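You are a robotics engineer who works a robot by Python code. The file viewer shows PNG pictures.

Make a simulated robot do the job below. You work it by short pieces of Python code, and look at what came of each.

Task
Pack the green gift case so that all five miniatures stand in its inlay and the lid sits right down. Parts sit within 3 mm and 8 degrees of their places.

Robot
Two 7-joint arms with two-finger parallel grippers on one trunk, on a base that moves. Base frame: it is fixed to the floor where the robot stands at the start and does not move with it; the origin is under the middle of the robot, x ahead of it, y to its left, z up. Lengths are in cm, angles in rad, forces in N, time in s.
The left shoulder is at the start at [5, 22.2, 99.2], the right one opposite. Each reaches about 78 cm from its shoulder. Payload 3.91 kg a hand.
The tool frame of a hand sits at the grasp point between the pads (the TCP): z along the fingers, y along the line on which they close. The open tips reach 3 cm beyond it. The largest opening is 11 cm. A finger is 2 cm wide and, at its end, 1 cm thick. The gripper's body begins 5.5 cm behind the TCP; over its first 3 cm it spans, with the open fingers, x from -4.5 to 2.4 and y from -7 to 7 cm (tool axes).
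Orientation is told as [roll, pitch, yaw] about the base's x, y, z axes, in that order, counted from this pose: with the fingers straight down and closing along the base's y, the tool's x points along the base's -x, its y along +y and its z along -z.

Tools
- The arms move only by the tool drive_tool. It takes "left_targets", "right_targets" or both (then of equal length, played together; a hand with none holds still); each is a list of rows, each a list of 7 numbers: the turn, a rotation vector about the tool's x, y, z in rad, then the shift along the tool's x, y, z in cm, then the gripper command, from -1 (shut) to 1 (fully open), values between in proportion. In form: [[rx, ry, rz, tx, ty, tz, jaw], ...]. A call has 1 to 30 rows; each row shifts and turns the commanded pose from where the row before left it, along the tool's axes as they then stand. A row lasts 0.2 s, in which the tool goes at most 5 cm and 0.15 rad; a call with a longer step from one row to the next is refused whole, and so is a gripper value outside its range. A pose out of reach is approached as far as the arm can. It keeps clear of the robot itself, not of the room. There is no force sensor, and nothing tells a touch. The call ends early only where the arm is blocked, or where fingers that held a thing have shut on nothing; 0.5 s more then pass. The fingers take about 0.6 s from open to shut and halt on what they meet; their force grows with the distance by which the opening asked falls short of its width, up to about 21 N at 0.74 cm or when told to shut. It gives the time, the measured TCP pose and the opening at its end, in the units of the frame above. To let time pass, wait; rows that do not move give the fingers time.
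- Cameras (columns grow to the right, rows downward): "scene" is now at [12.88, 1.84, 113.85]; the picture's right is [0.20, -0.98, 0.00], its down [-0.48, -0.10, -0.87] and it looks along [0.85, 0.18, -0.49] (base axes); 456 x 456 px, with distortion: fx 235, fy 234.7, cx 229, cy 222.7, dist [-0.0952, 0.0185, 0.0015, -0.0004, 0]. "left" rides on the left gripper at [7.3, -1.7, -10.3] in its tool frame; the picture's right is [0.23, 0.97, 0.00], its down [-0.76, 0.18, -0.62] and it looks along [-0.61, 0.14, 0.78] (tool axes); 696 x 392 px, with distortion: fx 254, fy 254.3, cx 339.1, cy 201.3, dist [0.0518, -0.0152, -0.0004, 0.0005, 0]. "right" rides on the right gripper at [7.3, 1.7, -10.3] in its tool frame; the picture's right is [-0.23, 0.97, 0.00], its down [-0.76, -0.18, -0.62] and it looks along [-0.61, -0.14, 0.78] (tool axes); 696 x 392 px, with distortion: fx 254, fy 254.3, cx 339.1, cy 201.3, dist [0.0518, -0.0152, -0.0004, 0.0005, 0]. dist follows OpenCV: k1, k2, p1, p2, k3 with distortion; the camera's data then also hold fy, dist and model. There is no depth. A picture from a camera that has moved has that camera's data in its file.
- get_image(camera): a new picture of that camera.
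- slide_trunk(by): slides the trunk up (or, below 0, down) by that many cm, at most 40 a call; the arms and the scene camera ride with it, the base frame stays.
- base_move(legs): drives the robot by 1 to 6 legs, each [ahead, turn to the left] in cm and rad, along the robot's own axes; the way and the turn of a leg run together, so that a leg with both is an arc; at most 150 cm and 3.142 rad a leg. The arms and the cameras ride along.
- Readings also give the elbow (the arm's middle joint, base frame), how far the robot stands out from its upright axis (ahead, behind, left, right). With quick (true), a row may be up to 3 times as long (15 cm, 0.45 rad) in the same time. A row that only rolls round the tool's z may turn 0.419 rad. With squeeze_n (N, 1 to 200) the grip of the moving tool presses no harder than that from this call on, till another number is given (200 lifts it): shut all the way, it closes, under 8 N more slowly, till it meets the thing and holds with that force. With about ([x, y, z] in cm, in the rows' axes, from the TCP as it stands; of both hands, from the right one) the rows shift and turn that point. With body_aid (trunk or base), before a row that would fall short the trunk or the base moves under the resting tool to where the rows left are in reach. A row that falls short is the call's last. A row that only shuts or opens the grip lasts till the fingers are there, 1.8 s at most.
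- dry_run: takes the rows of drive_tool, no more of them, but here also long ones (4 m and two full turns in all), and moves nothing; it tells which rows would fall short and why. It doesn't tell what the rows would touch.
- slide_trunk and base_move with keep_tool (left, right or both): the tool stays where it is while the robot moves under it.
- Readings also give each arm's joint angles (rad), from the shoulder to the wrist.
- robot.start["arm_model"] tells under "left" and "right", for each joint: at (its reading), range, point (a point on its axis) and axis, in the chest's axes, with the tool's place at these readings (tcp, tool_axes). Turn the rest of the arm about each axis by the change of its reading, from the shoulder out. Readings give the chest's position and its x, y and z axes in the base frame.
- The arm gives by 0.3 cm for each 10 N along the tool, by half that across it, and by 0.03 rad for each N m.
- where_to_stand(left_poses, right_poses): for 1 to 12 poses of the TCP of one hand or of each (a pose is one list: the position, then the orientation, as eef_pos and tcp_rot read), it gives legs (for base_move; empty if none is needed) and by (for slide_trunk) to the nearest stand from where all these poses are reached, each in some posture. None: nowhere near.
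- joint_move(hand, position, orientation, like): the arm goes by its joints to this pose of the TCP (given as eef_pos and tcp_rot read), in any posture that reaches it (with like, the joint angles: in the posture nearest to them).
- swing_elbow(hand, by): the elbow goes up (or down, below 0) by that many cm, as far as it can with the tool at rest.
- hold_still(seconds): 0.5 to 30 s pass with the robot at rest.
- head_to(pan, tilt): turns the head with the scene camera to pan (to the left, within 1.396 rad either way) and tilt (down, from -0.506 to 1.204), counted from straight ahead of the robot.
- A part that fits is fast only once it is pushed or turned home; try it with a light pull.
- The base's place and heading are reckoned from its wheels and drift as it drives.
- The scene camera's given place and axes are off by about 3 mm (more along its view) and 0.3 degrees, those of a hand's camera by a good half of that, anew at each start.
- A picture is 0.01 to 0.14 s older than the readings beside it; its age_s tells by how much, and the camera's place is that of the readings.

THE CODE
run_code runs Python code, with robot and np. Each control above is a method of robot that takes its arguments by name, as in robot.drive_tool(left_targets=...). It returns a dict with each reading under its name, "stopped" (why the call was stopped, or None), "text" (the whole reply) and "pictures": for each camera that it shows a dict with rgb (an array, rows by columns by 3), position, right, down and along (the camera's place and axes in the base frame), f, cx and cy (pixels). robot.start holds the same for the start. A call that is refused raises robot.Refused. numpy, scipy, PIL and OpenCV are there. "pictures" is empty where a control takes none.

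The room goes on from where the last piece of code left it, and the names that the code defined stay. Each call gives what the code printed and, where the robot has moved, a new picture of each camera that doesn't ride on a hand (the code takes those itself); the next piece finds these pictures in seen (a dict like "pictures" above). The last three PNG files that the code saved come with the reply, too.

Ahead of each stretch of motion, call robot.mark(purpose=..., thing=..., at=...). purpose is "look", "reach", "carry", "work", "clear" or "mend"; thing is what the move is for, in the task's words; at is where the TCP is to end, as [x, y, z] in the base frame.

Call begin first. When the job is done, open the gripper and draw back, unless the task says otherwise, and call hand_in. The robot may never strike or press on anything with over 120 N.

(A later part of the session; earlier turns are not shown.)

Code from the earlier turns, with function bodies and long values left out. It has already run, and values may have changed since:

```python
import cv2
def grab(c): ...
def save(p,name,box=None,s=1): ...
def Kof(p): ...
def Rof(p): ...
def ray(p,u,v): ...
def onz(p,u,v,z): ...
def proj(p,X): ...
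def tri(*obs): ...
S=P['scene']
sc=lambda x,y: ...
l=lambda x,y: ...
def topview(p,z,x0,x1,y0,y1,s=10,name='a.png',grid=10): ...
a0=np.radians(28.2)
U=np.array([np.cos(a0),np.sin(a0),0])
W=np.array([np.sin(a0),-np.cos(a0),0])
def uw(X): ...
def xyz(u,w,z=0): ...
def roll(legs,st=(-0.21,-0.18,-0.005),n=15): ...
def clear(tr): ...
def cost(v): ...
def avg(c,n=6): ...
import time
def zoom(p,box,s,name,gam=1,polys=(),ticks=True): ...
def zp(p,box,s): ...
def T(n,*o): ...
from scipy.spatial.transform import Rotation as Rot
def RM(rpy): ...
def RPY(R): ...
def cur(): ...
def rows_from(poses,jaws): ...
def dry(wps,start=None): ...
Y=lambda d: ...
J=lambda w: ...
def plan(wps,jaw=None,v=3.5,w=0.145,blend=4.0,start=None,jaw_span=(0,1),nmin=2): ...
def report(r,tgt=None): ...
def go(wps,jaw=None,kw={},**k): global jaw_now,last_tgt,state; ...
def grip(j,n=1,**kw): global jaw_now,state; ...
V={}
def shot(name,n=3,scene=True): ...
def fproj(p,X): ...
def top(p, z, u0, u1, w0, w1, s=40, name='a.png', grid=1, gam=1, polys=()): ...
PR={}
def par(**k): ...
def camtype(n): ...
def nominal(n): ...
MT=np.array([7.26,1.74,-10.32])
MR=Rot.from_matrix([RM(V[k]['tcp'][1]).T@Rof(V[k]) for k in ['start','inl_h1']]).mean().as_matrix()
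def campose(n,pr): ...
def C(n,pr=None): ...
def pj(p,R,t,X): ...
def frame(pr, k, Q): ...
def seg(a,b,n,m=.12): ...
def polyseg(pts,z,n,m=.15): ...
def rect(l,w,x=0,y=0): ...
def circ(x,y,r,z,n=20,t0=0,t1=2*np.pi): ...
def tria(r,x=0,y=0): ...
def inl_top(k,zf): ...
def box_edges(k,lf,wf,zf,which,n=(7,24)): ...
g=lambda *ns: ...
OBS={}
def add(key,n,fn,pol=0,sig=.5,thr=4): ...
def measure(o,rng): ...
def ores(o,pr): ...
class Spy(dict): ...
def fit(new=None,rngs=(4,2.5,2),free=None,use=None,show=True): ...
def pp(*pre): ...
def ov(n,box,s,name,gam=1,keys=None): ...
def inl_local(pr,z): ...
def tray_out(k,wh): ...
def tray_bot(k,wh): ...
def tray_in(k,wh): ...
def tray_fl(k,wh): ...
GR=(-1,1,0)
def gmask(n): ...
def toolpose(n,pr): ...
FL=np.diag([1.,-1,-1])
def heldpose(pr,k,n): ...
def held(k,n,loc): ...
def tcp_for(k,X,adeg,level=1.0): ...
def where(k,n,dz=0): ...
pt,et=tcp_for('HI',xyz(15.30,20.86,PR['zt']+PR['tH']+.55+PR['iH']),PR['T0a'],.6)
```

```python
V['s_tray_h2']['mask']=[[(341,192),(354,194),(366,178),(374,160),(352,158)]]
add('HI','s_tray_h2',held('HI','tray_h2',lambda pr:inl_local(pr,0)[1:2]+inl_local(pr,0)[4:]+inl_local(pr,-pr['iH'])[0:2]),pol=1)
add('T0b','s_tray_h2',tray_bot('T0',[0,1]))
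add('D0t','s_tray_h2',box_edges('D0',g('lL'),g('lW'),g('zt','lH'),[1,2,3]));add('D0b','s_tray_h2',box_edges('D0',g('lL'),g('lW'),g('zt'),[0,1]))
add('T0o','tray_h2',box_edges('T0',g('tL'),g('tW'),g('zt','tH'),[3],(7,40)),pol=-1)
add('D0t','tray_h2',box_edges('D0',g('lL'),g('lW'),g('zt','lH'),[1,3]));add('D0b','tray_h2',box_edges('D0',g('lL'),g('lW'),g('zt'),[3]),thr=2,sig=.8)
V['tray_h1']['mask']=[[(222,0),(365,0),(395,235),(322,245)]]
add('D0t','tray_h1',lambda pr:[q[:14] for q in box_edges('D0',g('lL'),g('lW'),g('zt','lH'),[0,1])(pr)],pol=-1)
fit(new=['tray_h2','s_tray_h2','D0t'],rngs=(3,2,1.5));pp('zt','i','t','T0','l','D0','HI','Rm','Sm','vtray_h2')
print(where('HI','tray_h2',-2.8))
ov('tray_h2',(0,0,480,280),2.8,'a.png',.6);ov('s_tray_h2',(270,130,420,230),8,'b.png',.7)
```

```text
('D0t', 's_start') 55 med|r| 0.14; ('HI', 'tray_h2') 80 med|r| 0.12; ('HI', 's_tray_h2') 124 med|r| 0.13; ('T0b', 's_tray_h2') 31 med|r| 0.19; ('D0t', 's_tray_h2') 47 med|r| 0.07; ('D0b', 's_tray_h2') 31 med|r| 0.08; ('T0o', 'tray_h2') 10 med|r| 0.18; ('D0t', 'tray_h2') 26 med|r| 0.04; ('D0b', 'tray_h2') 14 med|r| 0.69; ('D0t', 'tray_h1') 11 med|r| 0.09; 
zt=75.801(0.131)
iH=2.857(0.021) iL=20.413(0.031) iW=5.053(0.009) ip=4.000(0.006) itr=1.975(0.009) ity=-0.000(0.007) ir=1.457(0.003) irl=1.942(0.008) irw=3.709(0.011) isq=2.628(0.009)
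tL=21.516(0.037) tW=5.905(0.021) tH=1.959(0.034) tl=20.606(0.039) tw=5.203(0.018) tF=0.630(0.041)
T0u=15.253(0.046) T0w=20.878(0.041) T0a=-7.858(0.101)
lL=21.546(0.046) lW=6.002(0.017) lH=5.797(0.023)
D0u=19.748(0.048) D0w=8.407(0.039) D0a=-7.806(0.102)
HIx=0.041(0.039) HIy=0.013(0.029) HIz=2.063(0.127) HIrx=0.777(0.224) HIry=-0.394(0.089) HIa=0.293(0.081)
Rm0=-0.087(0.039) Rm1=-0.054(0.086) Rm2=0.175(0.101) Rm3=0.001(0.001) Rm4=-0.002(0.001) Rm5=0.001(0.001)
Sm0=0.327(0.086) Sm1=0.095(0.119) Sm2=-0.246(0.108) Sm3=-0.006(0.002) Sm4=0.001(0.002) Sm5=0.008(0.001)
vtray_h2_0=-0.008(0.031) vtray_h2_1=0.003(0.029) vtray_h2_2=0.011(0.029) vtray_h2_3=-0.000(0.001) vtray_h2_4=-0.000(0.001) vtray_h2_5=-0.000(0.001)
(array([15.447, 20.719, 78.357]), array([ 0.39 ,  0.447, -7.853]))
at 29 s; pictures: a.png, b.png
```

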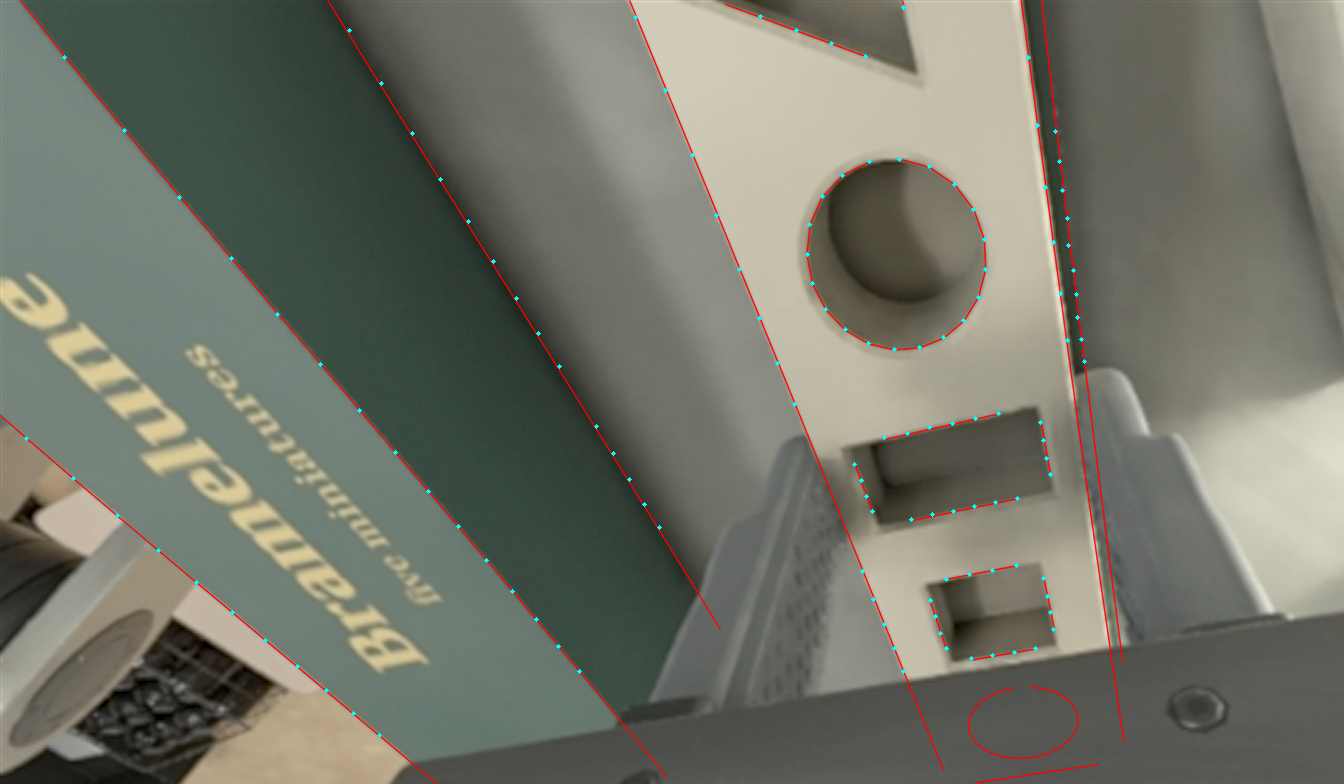

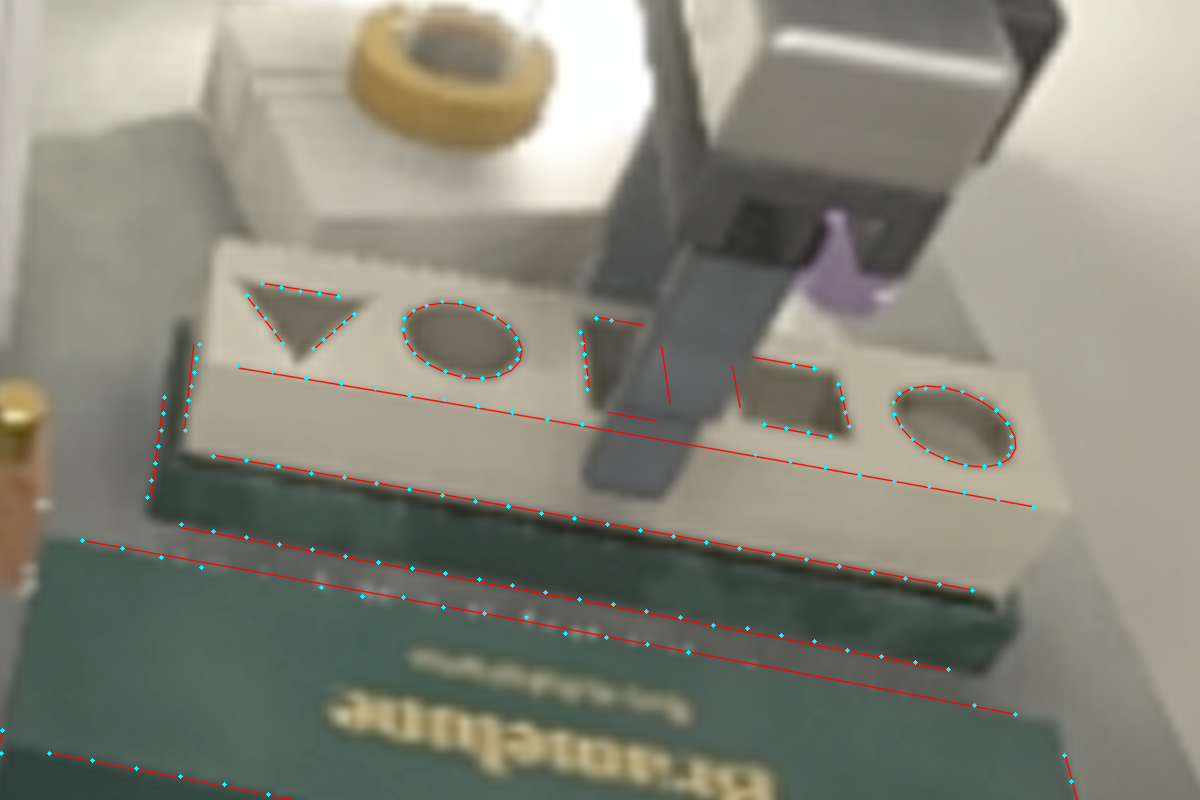

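```python
def nudge(du=0,dw=0,dz=0,da=0,rx=0,ry=0,**k):
    # rx, ry: turn about the table's long axis / the axis to its left (deg)
    p,e=cur();dR=Rot.from_rotvec(np.radians(rx*U-ry*W+da*np.array([0,0,1.]))).as_matrix()
    k.setdefault('v',1.0)
    return go([(p+du*U+dw*W+[0,0,dz],RPY(dR@RM(e)))],**k)
def look_inl(n):
    shot(n);V['s_'+n]['mask']=V['s_tray_h2']['mask']
    add('HI',n,held('HI',n,lambda pr:inl_local(pr,0)),pol=1)
    add('HI','s_'+n,held('HI',n,lambda pr:inl_local(pr,0)[1:2]+inl_local(pr,0)[4:]),pol=1)
    add('T0b','s_'+n,tray_bot('T0',[0,1]));add('T0o',n,box_edges('T0',g('tL'),g('tW'),g('zt','tH'),[3],(7,40)),pol=-1)
    add('D0t',n,box_edges('D0',g('lL'),g('lW'),g('zt','lH'),[1,3]))
    add('D0t','s_'+n,box_edges('D0',g('lL'),g('lW'),g('zt','lH'),[1,2,3]));add('D0b','s_'+n,box_edges('D0',g('lL'),g('lW'),g('zt'),[0,1]))
    fit(new=[n,'s_'+n],rngs=(3,1.5));pp('T0','HI');print(where('HI',n,-2.8))
nudge(-.19,.14,-.3,ry=-.2)
look_inl('tray_h3')
```

```text
2 rows t 29.5 stopped None uw [15.232 20.899 82.94 ] rot [ 0.008 -0.001 -2.793] yaw -188.23 w 4.92 q [2.182, 1.431, -2.131, 2.049, -1.485, 1.571, -0.365] elbow [ -9.1   4.6 101.7] chest [63.31, 58.59, 99.35]
   err [-0.01 -0.04  0.02] [ 0.001 -0.002 -0.002]
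('HI', 'tray_h3') 80 med|r| 0.10; ('HI', 's_tray_h3') 94 med|r| 0.10; ('T0b', 's_tray_h3') 31 med|r| 0.13; ('T0o', 'tray_h3') 13 med|r| 0.09; ('D0t', 'tray_h3') 25 med|r| 0.07; ('D0t', 's_tray_h3') 47 med|r| 0.08; ('D0b', 's_tray_h3') 31 med|r| 0.09; 
T0u=15.246(0.043) T0w=20.898(0.037) T0a=-7.823(0.094)
HIx=0.037(0.038) HIy=0.006(0.028) HIz=2.064(0.127) HIrx=0.856(0.202) HIry=-0.376(0.077) HIa=0.316(0.074)
(array([15.268, 20.891, 78.06 ]), array([ 0.441,  0.341, -7.944]))
at 30 s; pictures: scene
```

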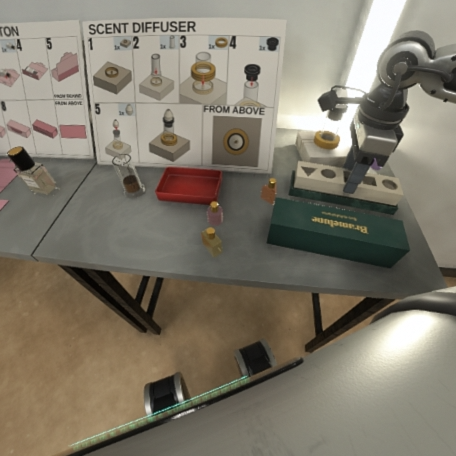

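```python
nudge(-.01,0,-1.65,da=.1,v=.55)
look_inl('tray_in')
zoom(V['s_tray_in'],(270,130,420,230),8,'b.png',.7);save(V['tray_in'],'a.png',s=2)
```

```text
5 rows t 30.7 stopped None uw [15.167 20.852 81.66 ] rot [ 0.005  0.006 -2.793] yaw -188.23 w 4.92 q [2.147, 1.438, -2.145, 2.054, -1.511, 1.529, -0.368] elbow [ -9.1   5.  101.3] chest [63.29, 58.62, 99.36]
   err [-0.06 -0.05  0.37] [-0.003  0.007 -0.002]
('HI', 'tray_in') 80 med|r| 0.10; ('HI', 's_tray_in') 94 med|r| 0.09; ('T0b', 's_tray_in') 31 med|r| 0.08; ('T0o', 'tray_in') 11 med|r| 0.09; ('D0t', 'tray_in') 18 med|r| 0.31; ('D0t', 's_tray_in') 50 med|r| 0.06; ('D0b', 's_tray_in') 31 med|r| 0.11; 
T0u=15.258(0.042) T0w=20.887(0.035) T0a=-7.824(0.090)
HIx=0.041(0.037) HIy=-0.002(0.028) HIz=2.058(0.127) HIrx=0.941(0.187) HIry=-0.345(0.070) HIa=0.320(0.071)
(array([15.263, 20.844, 76.637]), array([ 0.638, -0.023, -7.842]))
at 31 s; pictures: scene, b.png, a.png
```

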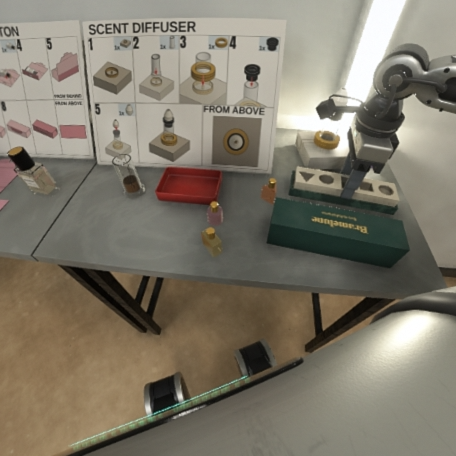

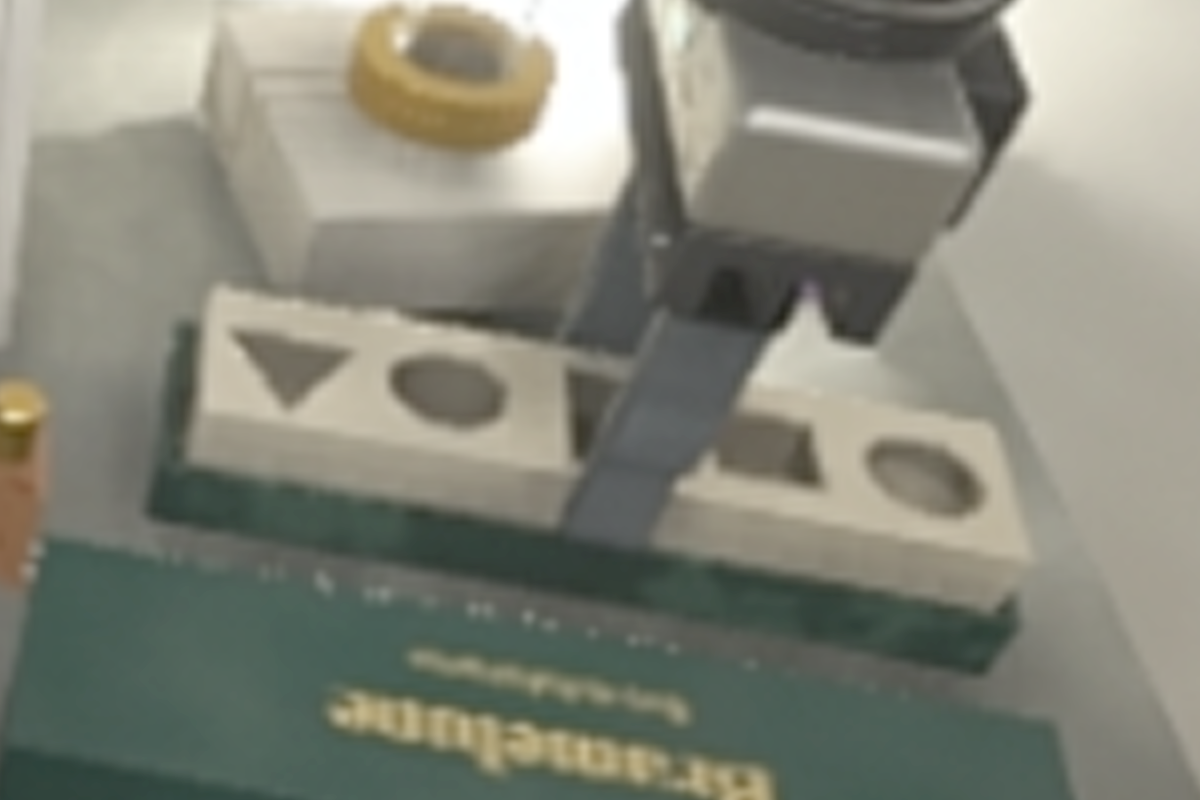

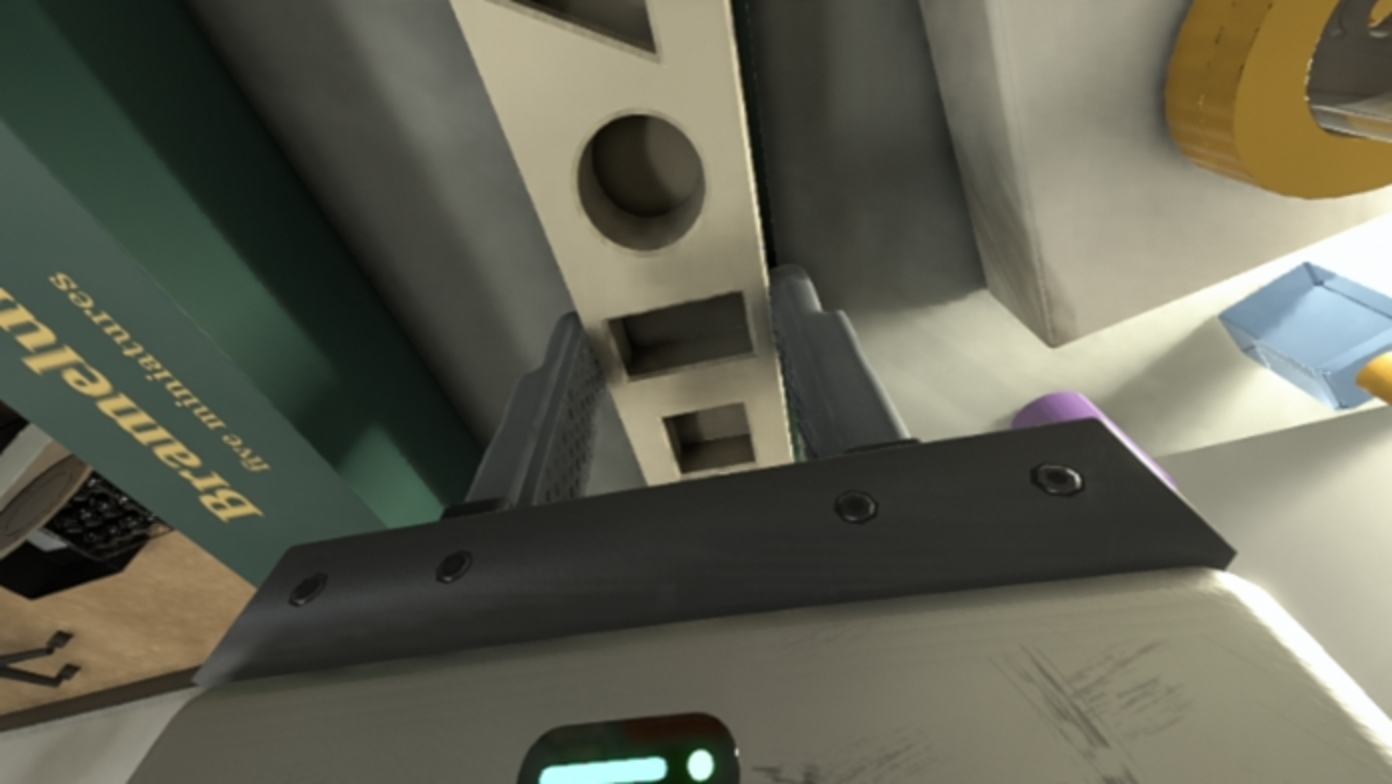

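```python
zoom(V['tray_h1'],(530,100,696,250),7,'a.png');zoom(V['tray_h2'],(560,100,696,210),7,'b.png')
sa=zp(C('s_start'),(70,180),8);sb=zp(C('s_start'),(250,120),7);rc=zp(C('start'),(0,0),5);h1=zp(C('tray_h1'),(0,0),2);h2=zp(C('tray_h2'),(0,0),2)
T('orange cap',sb(158,419),rc(1088,146));T('purple cap',sb(953,180),rc(15,500),h1(1223,452));T('blue cap',sb(813,90),rc(270,735),h2(1372,368));
T('sign',sb(150,372),rc(1152,438));T('ped',sb(735,252),rc(365,463),h1(1160,315),h2(1025,322));T('ped2',sb(420,262),rc(800,490),h1(1155,45))
T('diffuser tip',(C('s_start'),858/2.5,222/2.5),(C('start'),88/1.5,274/1.5))
T('sign top',(C('s_start'),716/2.5,45/2.5),(S,737/2.5,335/2.5))
print('wall',uw(onz(*sb(200,55),75.8)),uw(onz(*sb(880,118),75.8)))
top(C('start'),79.3,0,32,24,50,35,'c.png');
```

```text
orange cap [82.89 17.58 80.76] [30.336 18.104 80.76 ] [0.03, 0.03]
purple cap [66.61 -7.22 81.81] [ 4.269 32.267 81.81 ] [0.16, 0.03, 0.19]
blue cap [ 71.91 -11.81  80.83] [ 6.771 38.817 80.83 ] [0.08, 0.06, 0.07]
sign [86.14 10.67 76.1 ] [29.935 25.73  76.1  ] [0.02, 0.02]
ped [71.69 -2.29 79.5 ] [11.075 30.323 79.5  ] [0.13, 0.01, 0.1, 0.03]
ped2 [80.17  4.38 79.26] [21.701 28.452 79.26 ] [0.02, 0.09, 0.11]
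diffuser tip [79.22 -3.1  92.25] [17.329 34.595 92.25 ] [0.09, 0.09]
sign top [ 93.61  -2.9  102.47] [ 30.105  41.219 102.47 ] [0.18, 0.18]
wall [27.678 46.54  75.8  ] [-0.144 46.237 75.8  ]
at 31 s; pictures: a.png, b.png, c.png
```

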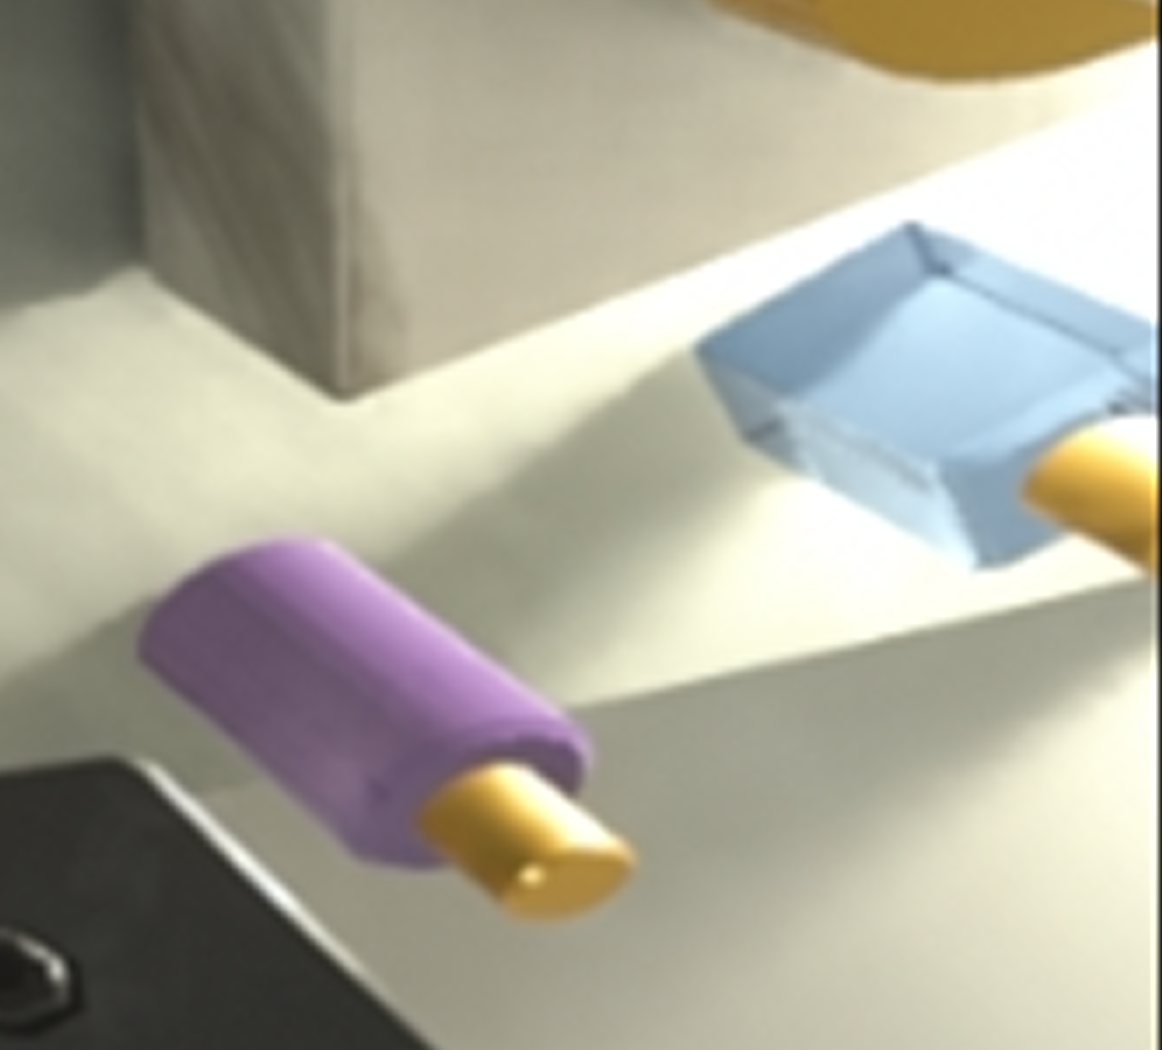

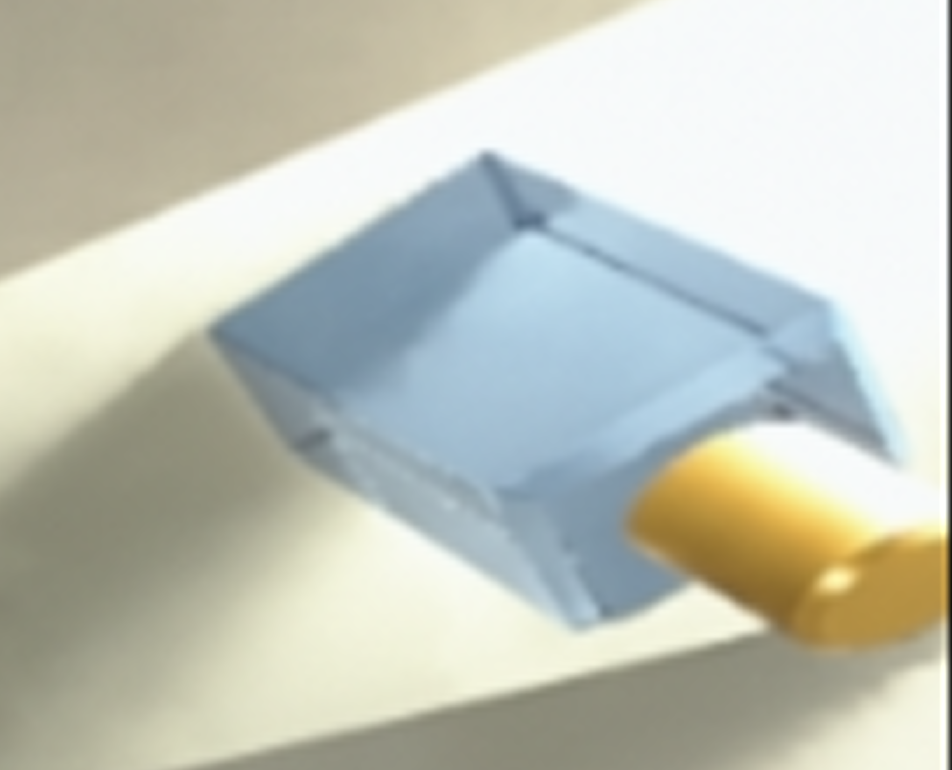

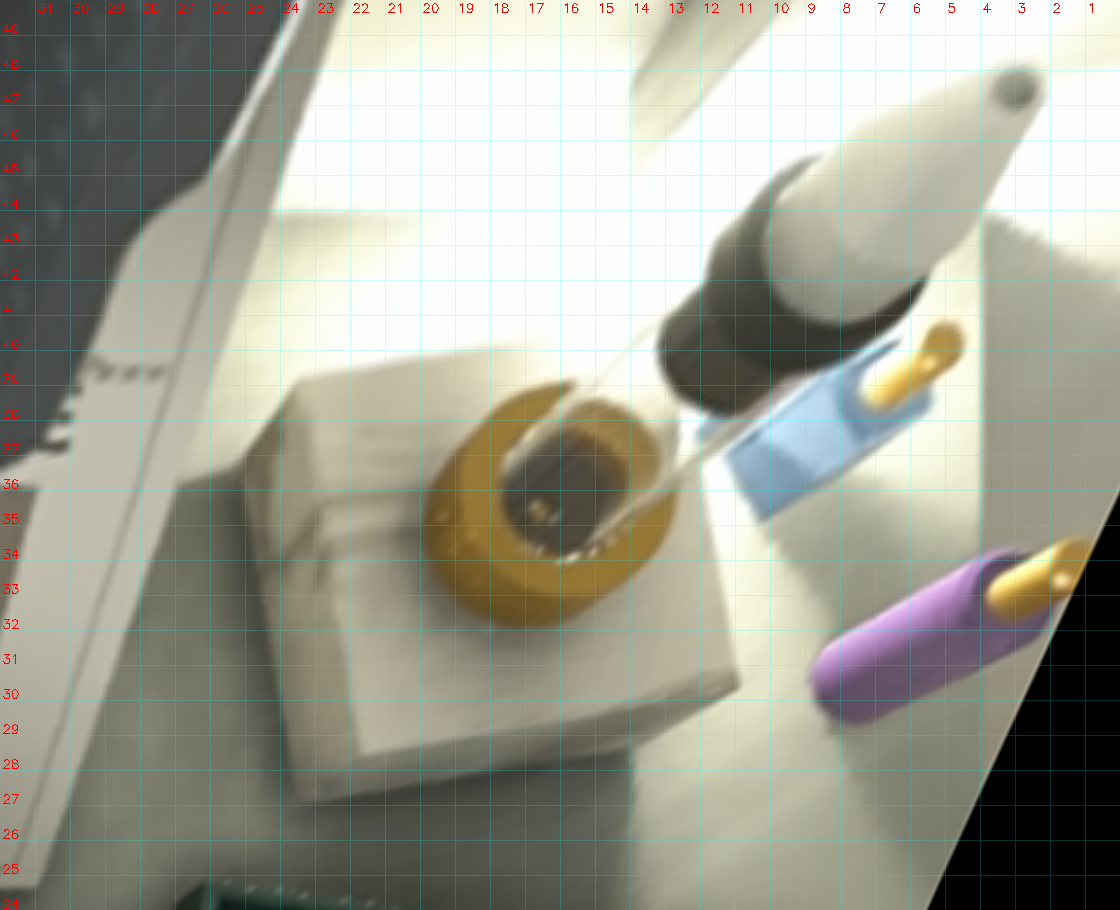

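```python
robot.mark(purpose='clear',thing='inlay',at=list(cur()[0]+[0,0,4]))
grip(J(6.4))
robot.mark(purpose='reach',thing='purple miniature',at=list(xyz(4.3,32.3,83.7)))
p,e=cur();st=(last_tgt[:3],last_tgt[3:])
go([(p+[0,0,6.5],e),(xyz(7,25,89),Y(-135)),(xyz(4.3,32.3,87),Y(-110))],jaw=J(3.6),start=st,jaw_span=(.35,.9),blend=3)
save(shot('pur_h'),'a.png',s=2)
zoom(V['s_pur_h'],(270,130,420,230),8,'b.png',.7);
```

```text
t 31.3 stopped None uw [15.317 20.91  81.24 ] rot [ 0.004  0.006 -2.793] yaw -188.23 w 6.45 q [2.143, 1.44, -2.147, 2.054, -1.513, 1.524, -0.368] elbow [ -9.1   5.  101.3] chest [63.31, 58.6, 99.35]
13 rows t 34.4 stopped None uw [ 4.152 32.273 86.96 ] rot [ 0.004  0.009 -1.433] yaw -110.3 w 3.63 q [2.204, 1.358, -2.122, 1.415, -1.45, 1.663, -2.295] elbow [ -7.6   5.7 103.3] chest [63.21, 58.65, 99.19]
   err [-0.15 -0.03 -0.04] [ 0.004  0.009 -0.005]
at 34 s; pictures: scene, a.png, b.png
```

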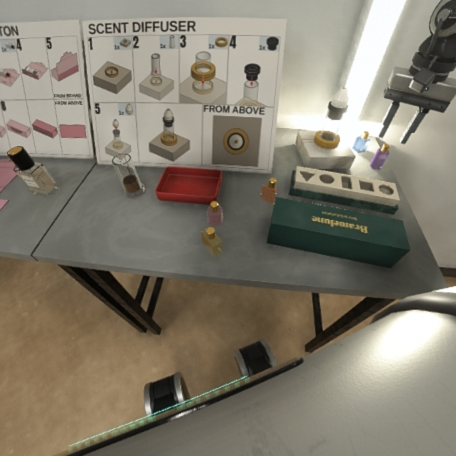

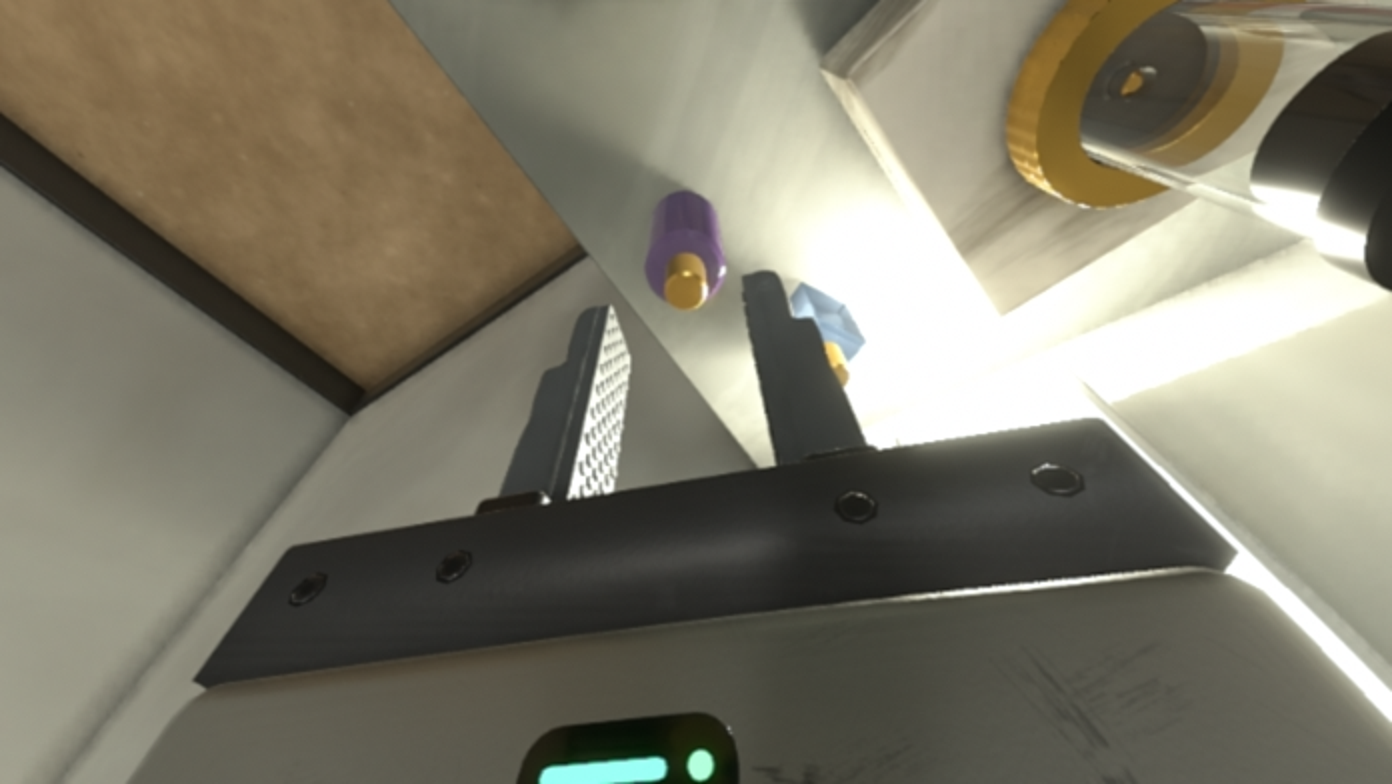

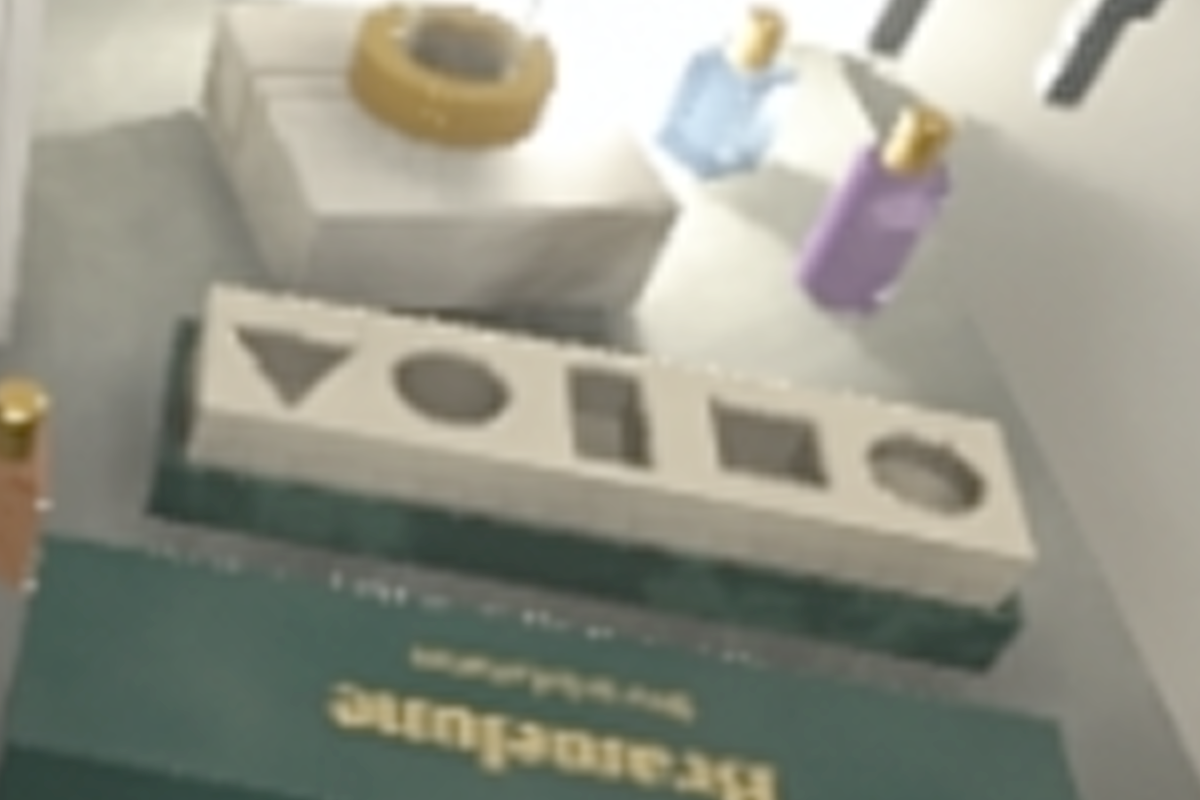

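```python
par(cr=(.7,.1),ch=(1.5,.3),rr=(1.3,.15),PUh=(4.6,.5),PIh=(3.1,.7),BLh=(3.6,.5),ORh=(3.5,.5),YEh=(3.5,.5),bs=(2.35,.2),yl=(1.65,.2),yw=(3.4,.2),otr=(1.7,.2))
def bpoly(b,pr):
    return {'BL':lambda:rect(pr['bs'],pr['bs']),'YE':lambda:rect(pr['yl'],pr['yw']),'OR':lambda:tria(pr['otr'])}[b]()
def static(k,zf=g('zt')): return lambda pr:(Rot.from_euler('z',a0+np.radians(pr[k+'a'])).as_matrix(),xyz(pr[k+'u'],pr[k+'w'],zf(pr)))
def inhand(k,n): return lambda pr:heldpose(pr,k,n)
def cyl_sil(c,r,z0,z1,n=8):
    d=np.hypot(c[0],c[1]);th=np.arctan2(c[1],c[0]);al=np.arccos(min(r/d,.99))
    pt=lambda t,z:[r*np.cos(t),r*np.sin(t),z]
    return [np.array([pt(t,z0) for t in np.linspace(th-al*.85,th+al*.85,n)]),seg(pt(th+al,z0),pt(th+al,z1),n-2),
            np.array([pt(t,z1) for t in np.linspace(th+al*1.1,th+2*np.pi-al*1.1,n+2)]),seg(pt(th-al,z1),pt(th-al,z0),n-2)]
def add_bottle(key,b,n,pose,body=True,cap=True,pol=0,sig=.5,parts=None):
    def camloc(pr):
        B,t=pose(pr);return B,t,B.T@(campose(n,pr)[1]-t)
    def capf(pr):
        B,t,c=camloc(pr);return [t+q@B.T for q in cyl_sil(c,pr['cr'],pr[b+'h'],pr[b+'h']+pr['ch'],6)]
    if b in('PU','PI'):
        def bodyf(pr):
            B,t,c=camloc(pr);return [t+q@B.T for i,q in enumerate(cyl_sil(c,pr['rr'],0,pr[b+'h'],10)) if parts is None or i in parts]
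    else:
        c=camloc(PR)[2];pl=np.array(bpoly(b,PR));m=len(pl);ed=np.roll(pl,-1,0)-pl
        vis=[(c[:2]-pl[i])@[ed[i,1],-ed[i,0]]>0 for i in range(m)]
        def bodyf(pr):
            B,t=pose(pr);pl=bpoly(b,pr);h=pr[b+'h'];out=[]
            for i in range(m):
                j=(i+1)%m;z=0 if vis[i] else h
                if not(parts=='nobottom' and vis[i]): out.append(seg([*pl[i],z],[*pl[j],z],8))
                if vis[i]!=vis[j]: out.append(seg([*pl[j],z],[*pl[j],h-z],7))
            return [t+q@B.T for q in out]
    if cap: add(key+'c',n,capf,pol=(.5,.3,-.8),sig=sig,thr=5)
    if body: add(key+'b',n,bodyf,pol=pol,sig=sig,thr=3);OBS[key+'b',n]['occ']=capf
_measure=measure
def measure(o,rng):
    _measure(o,rng)
    if 'occ' in o:
        R,t=campose(o['n'],PR);h=cv2.convexHull(pj(V[o['n']],R,t,np.vstack(o['occ'](PR))).astype('f4'))
        o['ok']&=np.array([cv2.pointPolygonTest(h,(float(x),float(y)),True)<-2 for x,y in o['q']])
par(PU0u=(4.3,2),PU0w=(32.3,2),PU0a=(0,1),BL0u=(6.8,2),BL0w=(38.8,2))
b2=zp(C('tray_h2'),(560,100),7);Q=np.array([uw(onz(*b2(*q),PR['zt'])) for q in [(295,458),(210,333),(487,152)]]);print(Q)
d=Q[2]-Q[1];par(BL0a=(np.degrees(np.arctan2(-d[1],d[0]))+90,10));print(PR['BL0a'])
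for n in ['pur_h','tray_h1','start']: add_bottle('PU0','PU',n,static('PU0'))
for n in ['tray_h1','tray_h2','tray_in']: add_bottle('BL0','BL',n,static('BL0'))
add_bottle('PU0','PU','s_pur_h',static('PU0'),sig=.8)
par(I4u=(15.26,1),I4w=(20.86,1),I4a=(-7.83,2),iz=(.75,.3))
zI=g('zt','iz','iH')
def add_scene(n,k='I4',tray='T0',pockets=True):
    if pockets: add(k,'s_'+n,lambda pr:(lambda a:a[1:2]+a[4:])(inl_top(k,zI)(pr)),pol=1)
    if tray: add('T0b','s_'+n,tray_bot(tray,[0,1]))
    add('D0t','s_'+n,box_edges('D0',g('lL'),g('lW'),g('zt','lH'),[1,2,3]));add('D0b','s_'+n,box_edges('D0',g('lL'),g('lW'),g('zt'),[0,1]))
add_scene('pur_h')
t0=time.time();fit(new=['PU0b','PU0c','BL0b','BL0c','s_pur_h'],rngs=(5,3,2));print(time.time()-t0);pp('zt','c','rr','PU','BL','bs','I4','iz','Rm')
ov('pur_h',(300,80,450,200),7,'a.png');ov('tray_h1',(530,100,696,250),7,'b.png')
```

```text
[[ 5.058 38.513 75.831]
 [ 7.155 37.364 75.831]
 [ 8.409 39.451 75.831]]
30.98558491391411
('PU0c', 'pur_h') 22 med|r| 0.38; ('PU0b', 'pur_h') 33 med|r| 0.63; ('PU0c', 'tray_h1') 18 med|r| 0.22; ('PU0b', 'tray_h1') 34 med|r| 0.48; ('PU0c', 'start') 13 med|r| 0.32; ('PU0b', 'start') 30 med|r| 0.55; ('BL0c', 'tray_h1') 9 med|r| 0.22; ('BL0b', 'tray_h1') 30 med|r| 0.24; ('BL0c', 'tray_h2') 13 med|r| 0.15; ('BL0b', 'tray_h2') 32 med|r| 0.10; ('BL0c', 'tray_in') 6 med|r| 0.23; ('BL0b', 'tray_in') 29 med|r| 0.15; ('PU0c', 's_pur_h') 22 med|r| 0.25; ('PU0b', 's_pur_h') 29 med|r| 0.51; ('I4', 's_pur_h') 115 med|r| 0.12; ('T0b', 's_pur_h') 31 med|r| 0.13; ('D0t', 's_pur_h') 55 med|r| 0.15; ('D0b', 's_pur_h') 31 med|r| 0.09; 
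1.981259822845459
zt=75.836(0.128)
cr=0.633(0.007) ch=1.600(0.020)
rr=1.338(0.008)
PUh=4.502(0.025) PU0u=4.258(0.040) PU0w=32.350(0.037) PU0a=-0.000(1.000)
BLh=3.513(0.015) BL0u=6.770(0.042) BL0w=38.955(0.042) BL0a=28.940(0.436)
bs=2.431(0.012)
I4u=15.178(0.072) I4w=21.048(0.118) I4a=-8.018(0.209)
iz=0.673(0.100)
Rm0=-0.108(0.027) Rm1=-0.029(0.082) Rm2=0.182(0.099) Rm3=0.002(0.001) Rm4=-0.000(0.001) Rm5=0.001(0.001)
at 34 s; pictures: a.png, b.png
```

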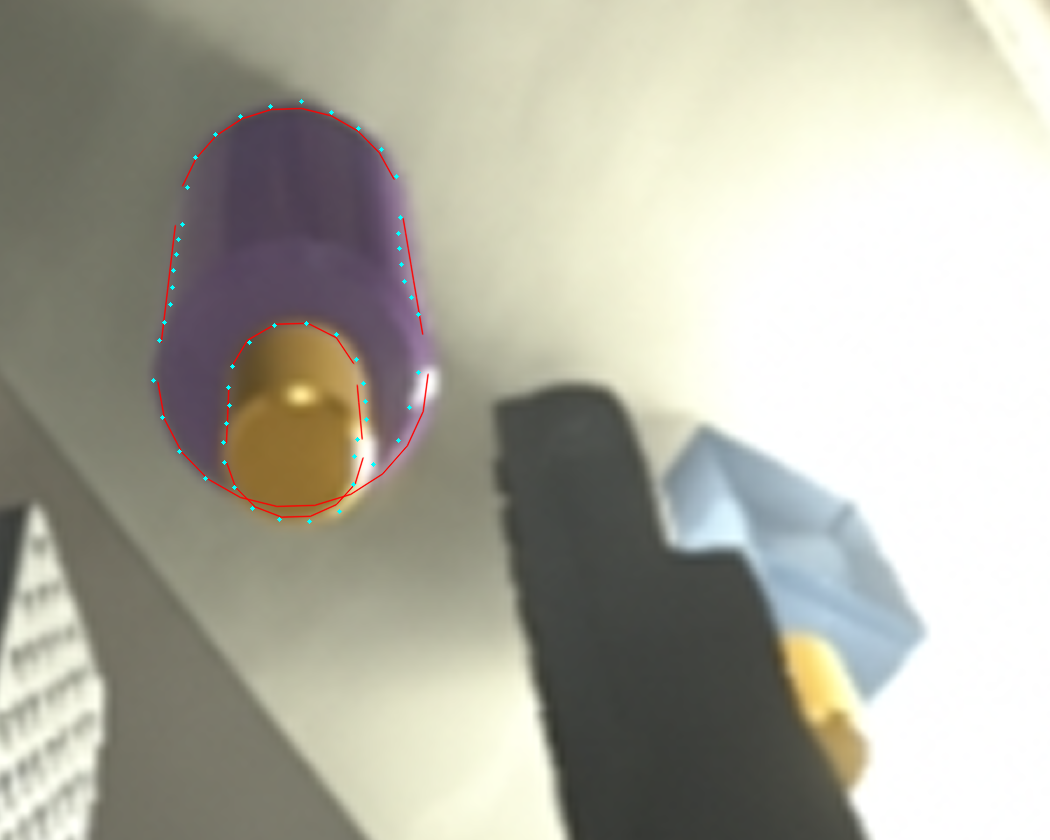

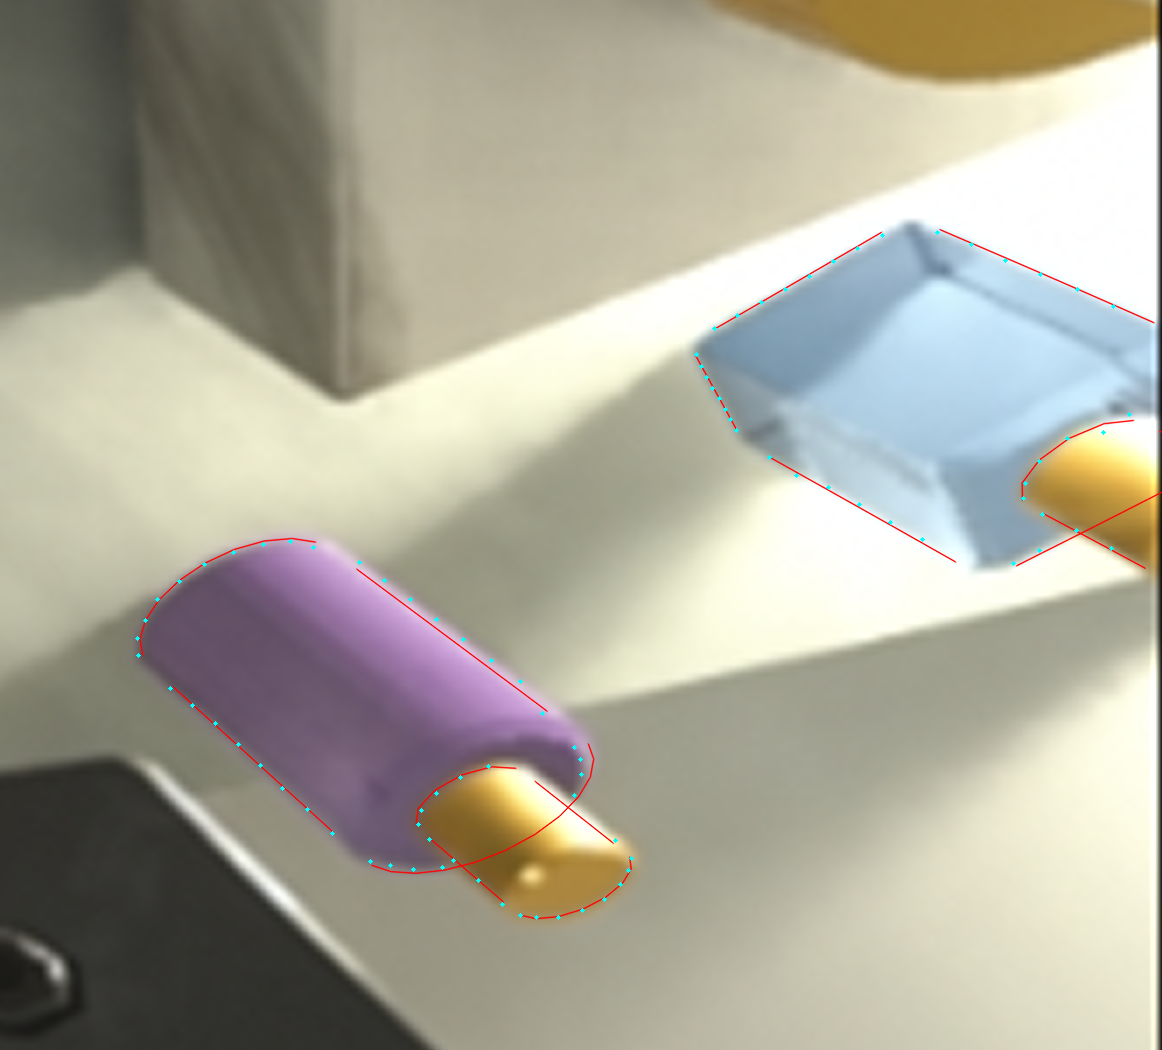

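```python
PUC=(.5,-1,.5)
for n in ['pur_h','tray_h1','start','s_pur_h']: OBS['PU0b',n]['pol']=PUC;OBS['PU0b',n]['thr']=1.5
fit(new=['PU0b'],rngs=(3,2));pp('rr','PU')
def pick(b,k,e,ov_=1.25,sq=12):
    capt=xyz(PR[k+'u'],PR[k+'w'],PR['zt']+PR[b+'h']+PR['ch'])
    A=RM(e);tgt=capt-[0,0,ov_/2]-A[:,2]*(3-ov_/2)
    go([(tgt,e)],v=1.8)
    if np.linalg.norm(cur()[0]-tgt)<.45: grip(-1,squeeze_n=sq)
    else: print('not closed')
pick('PU','PU0',Y(-110))
save(shot('pur_g'),'a.png',s=2)
```

```text
('PU0b', 'pur_h') 34 med|r| 0.22; ('PU0b', 'tray_h1') 34 med|r| 0.14; ('PU0b', 'start') 29 med|r| 0.06; ('PU0b', 's_pur_h') 30 med|r| 0.14; 
rr=1.378(0.006)
PUh=4.469(0.024) PU0u=4.245(0.039) PU0w=32.375(0.036) PU0a=-0.000(1.000)
4 rows t 35.5 stopped None uw [ 4.293 32.371 83.59 ] rot [ 0.001 -0.005 -1.426] yaw -109.9 w 3.63 q [2.136, 1.377, -2.136, 1.449, -1.471, 1.573, -2.288] elbow [ -7.7   6.  102.5] chest [63.22, 58.65, 99.19]
   err [ 0.05 -0.   -0.07] [ 0.001 -0.005  0.002]
t 37.0 stopped None uw [ 4.323 32.399 83.64 ] rot [-0.002 -0.005 -1.424] yaw -109.79 w 1.3 q [2.136, 1.375, -2.136, 1.449, -1.471, 1.573, -2.286] elbow [ -8.1   6.  102.1] chest [63.22, 58.65, 99.19]
at 37 s; pictures: scene, a.png
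```

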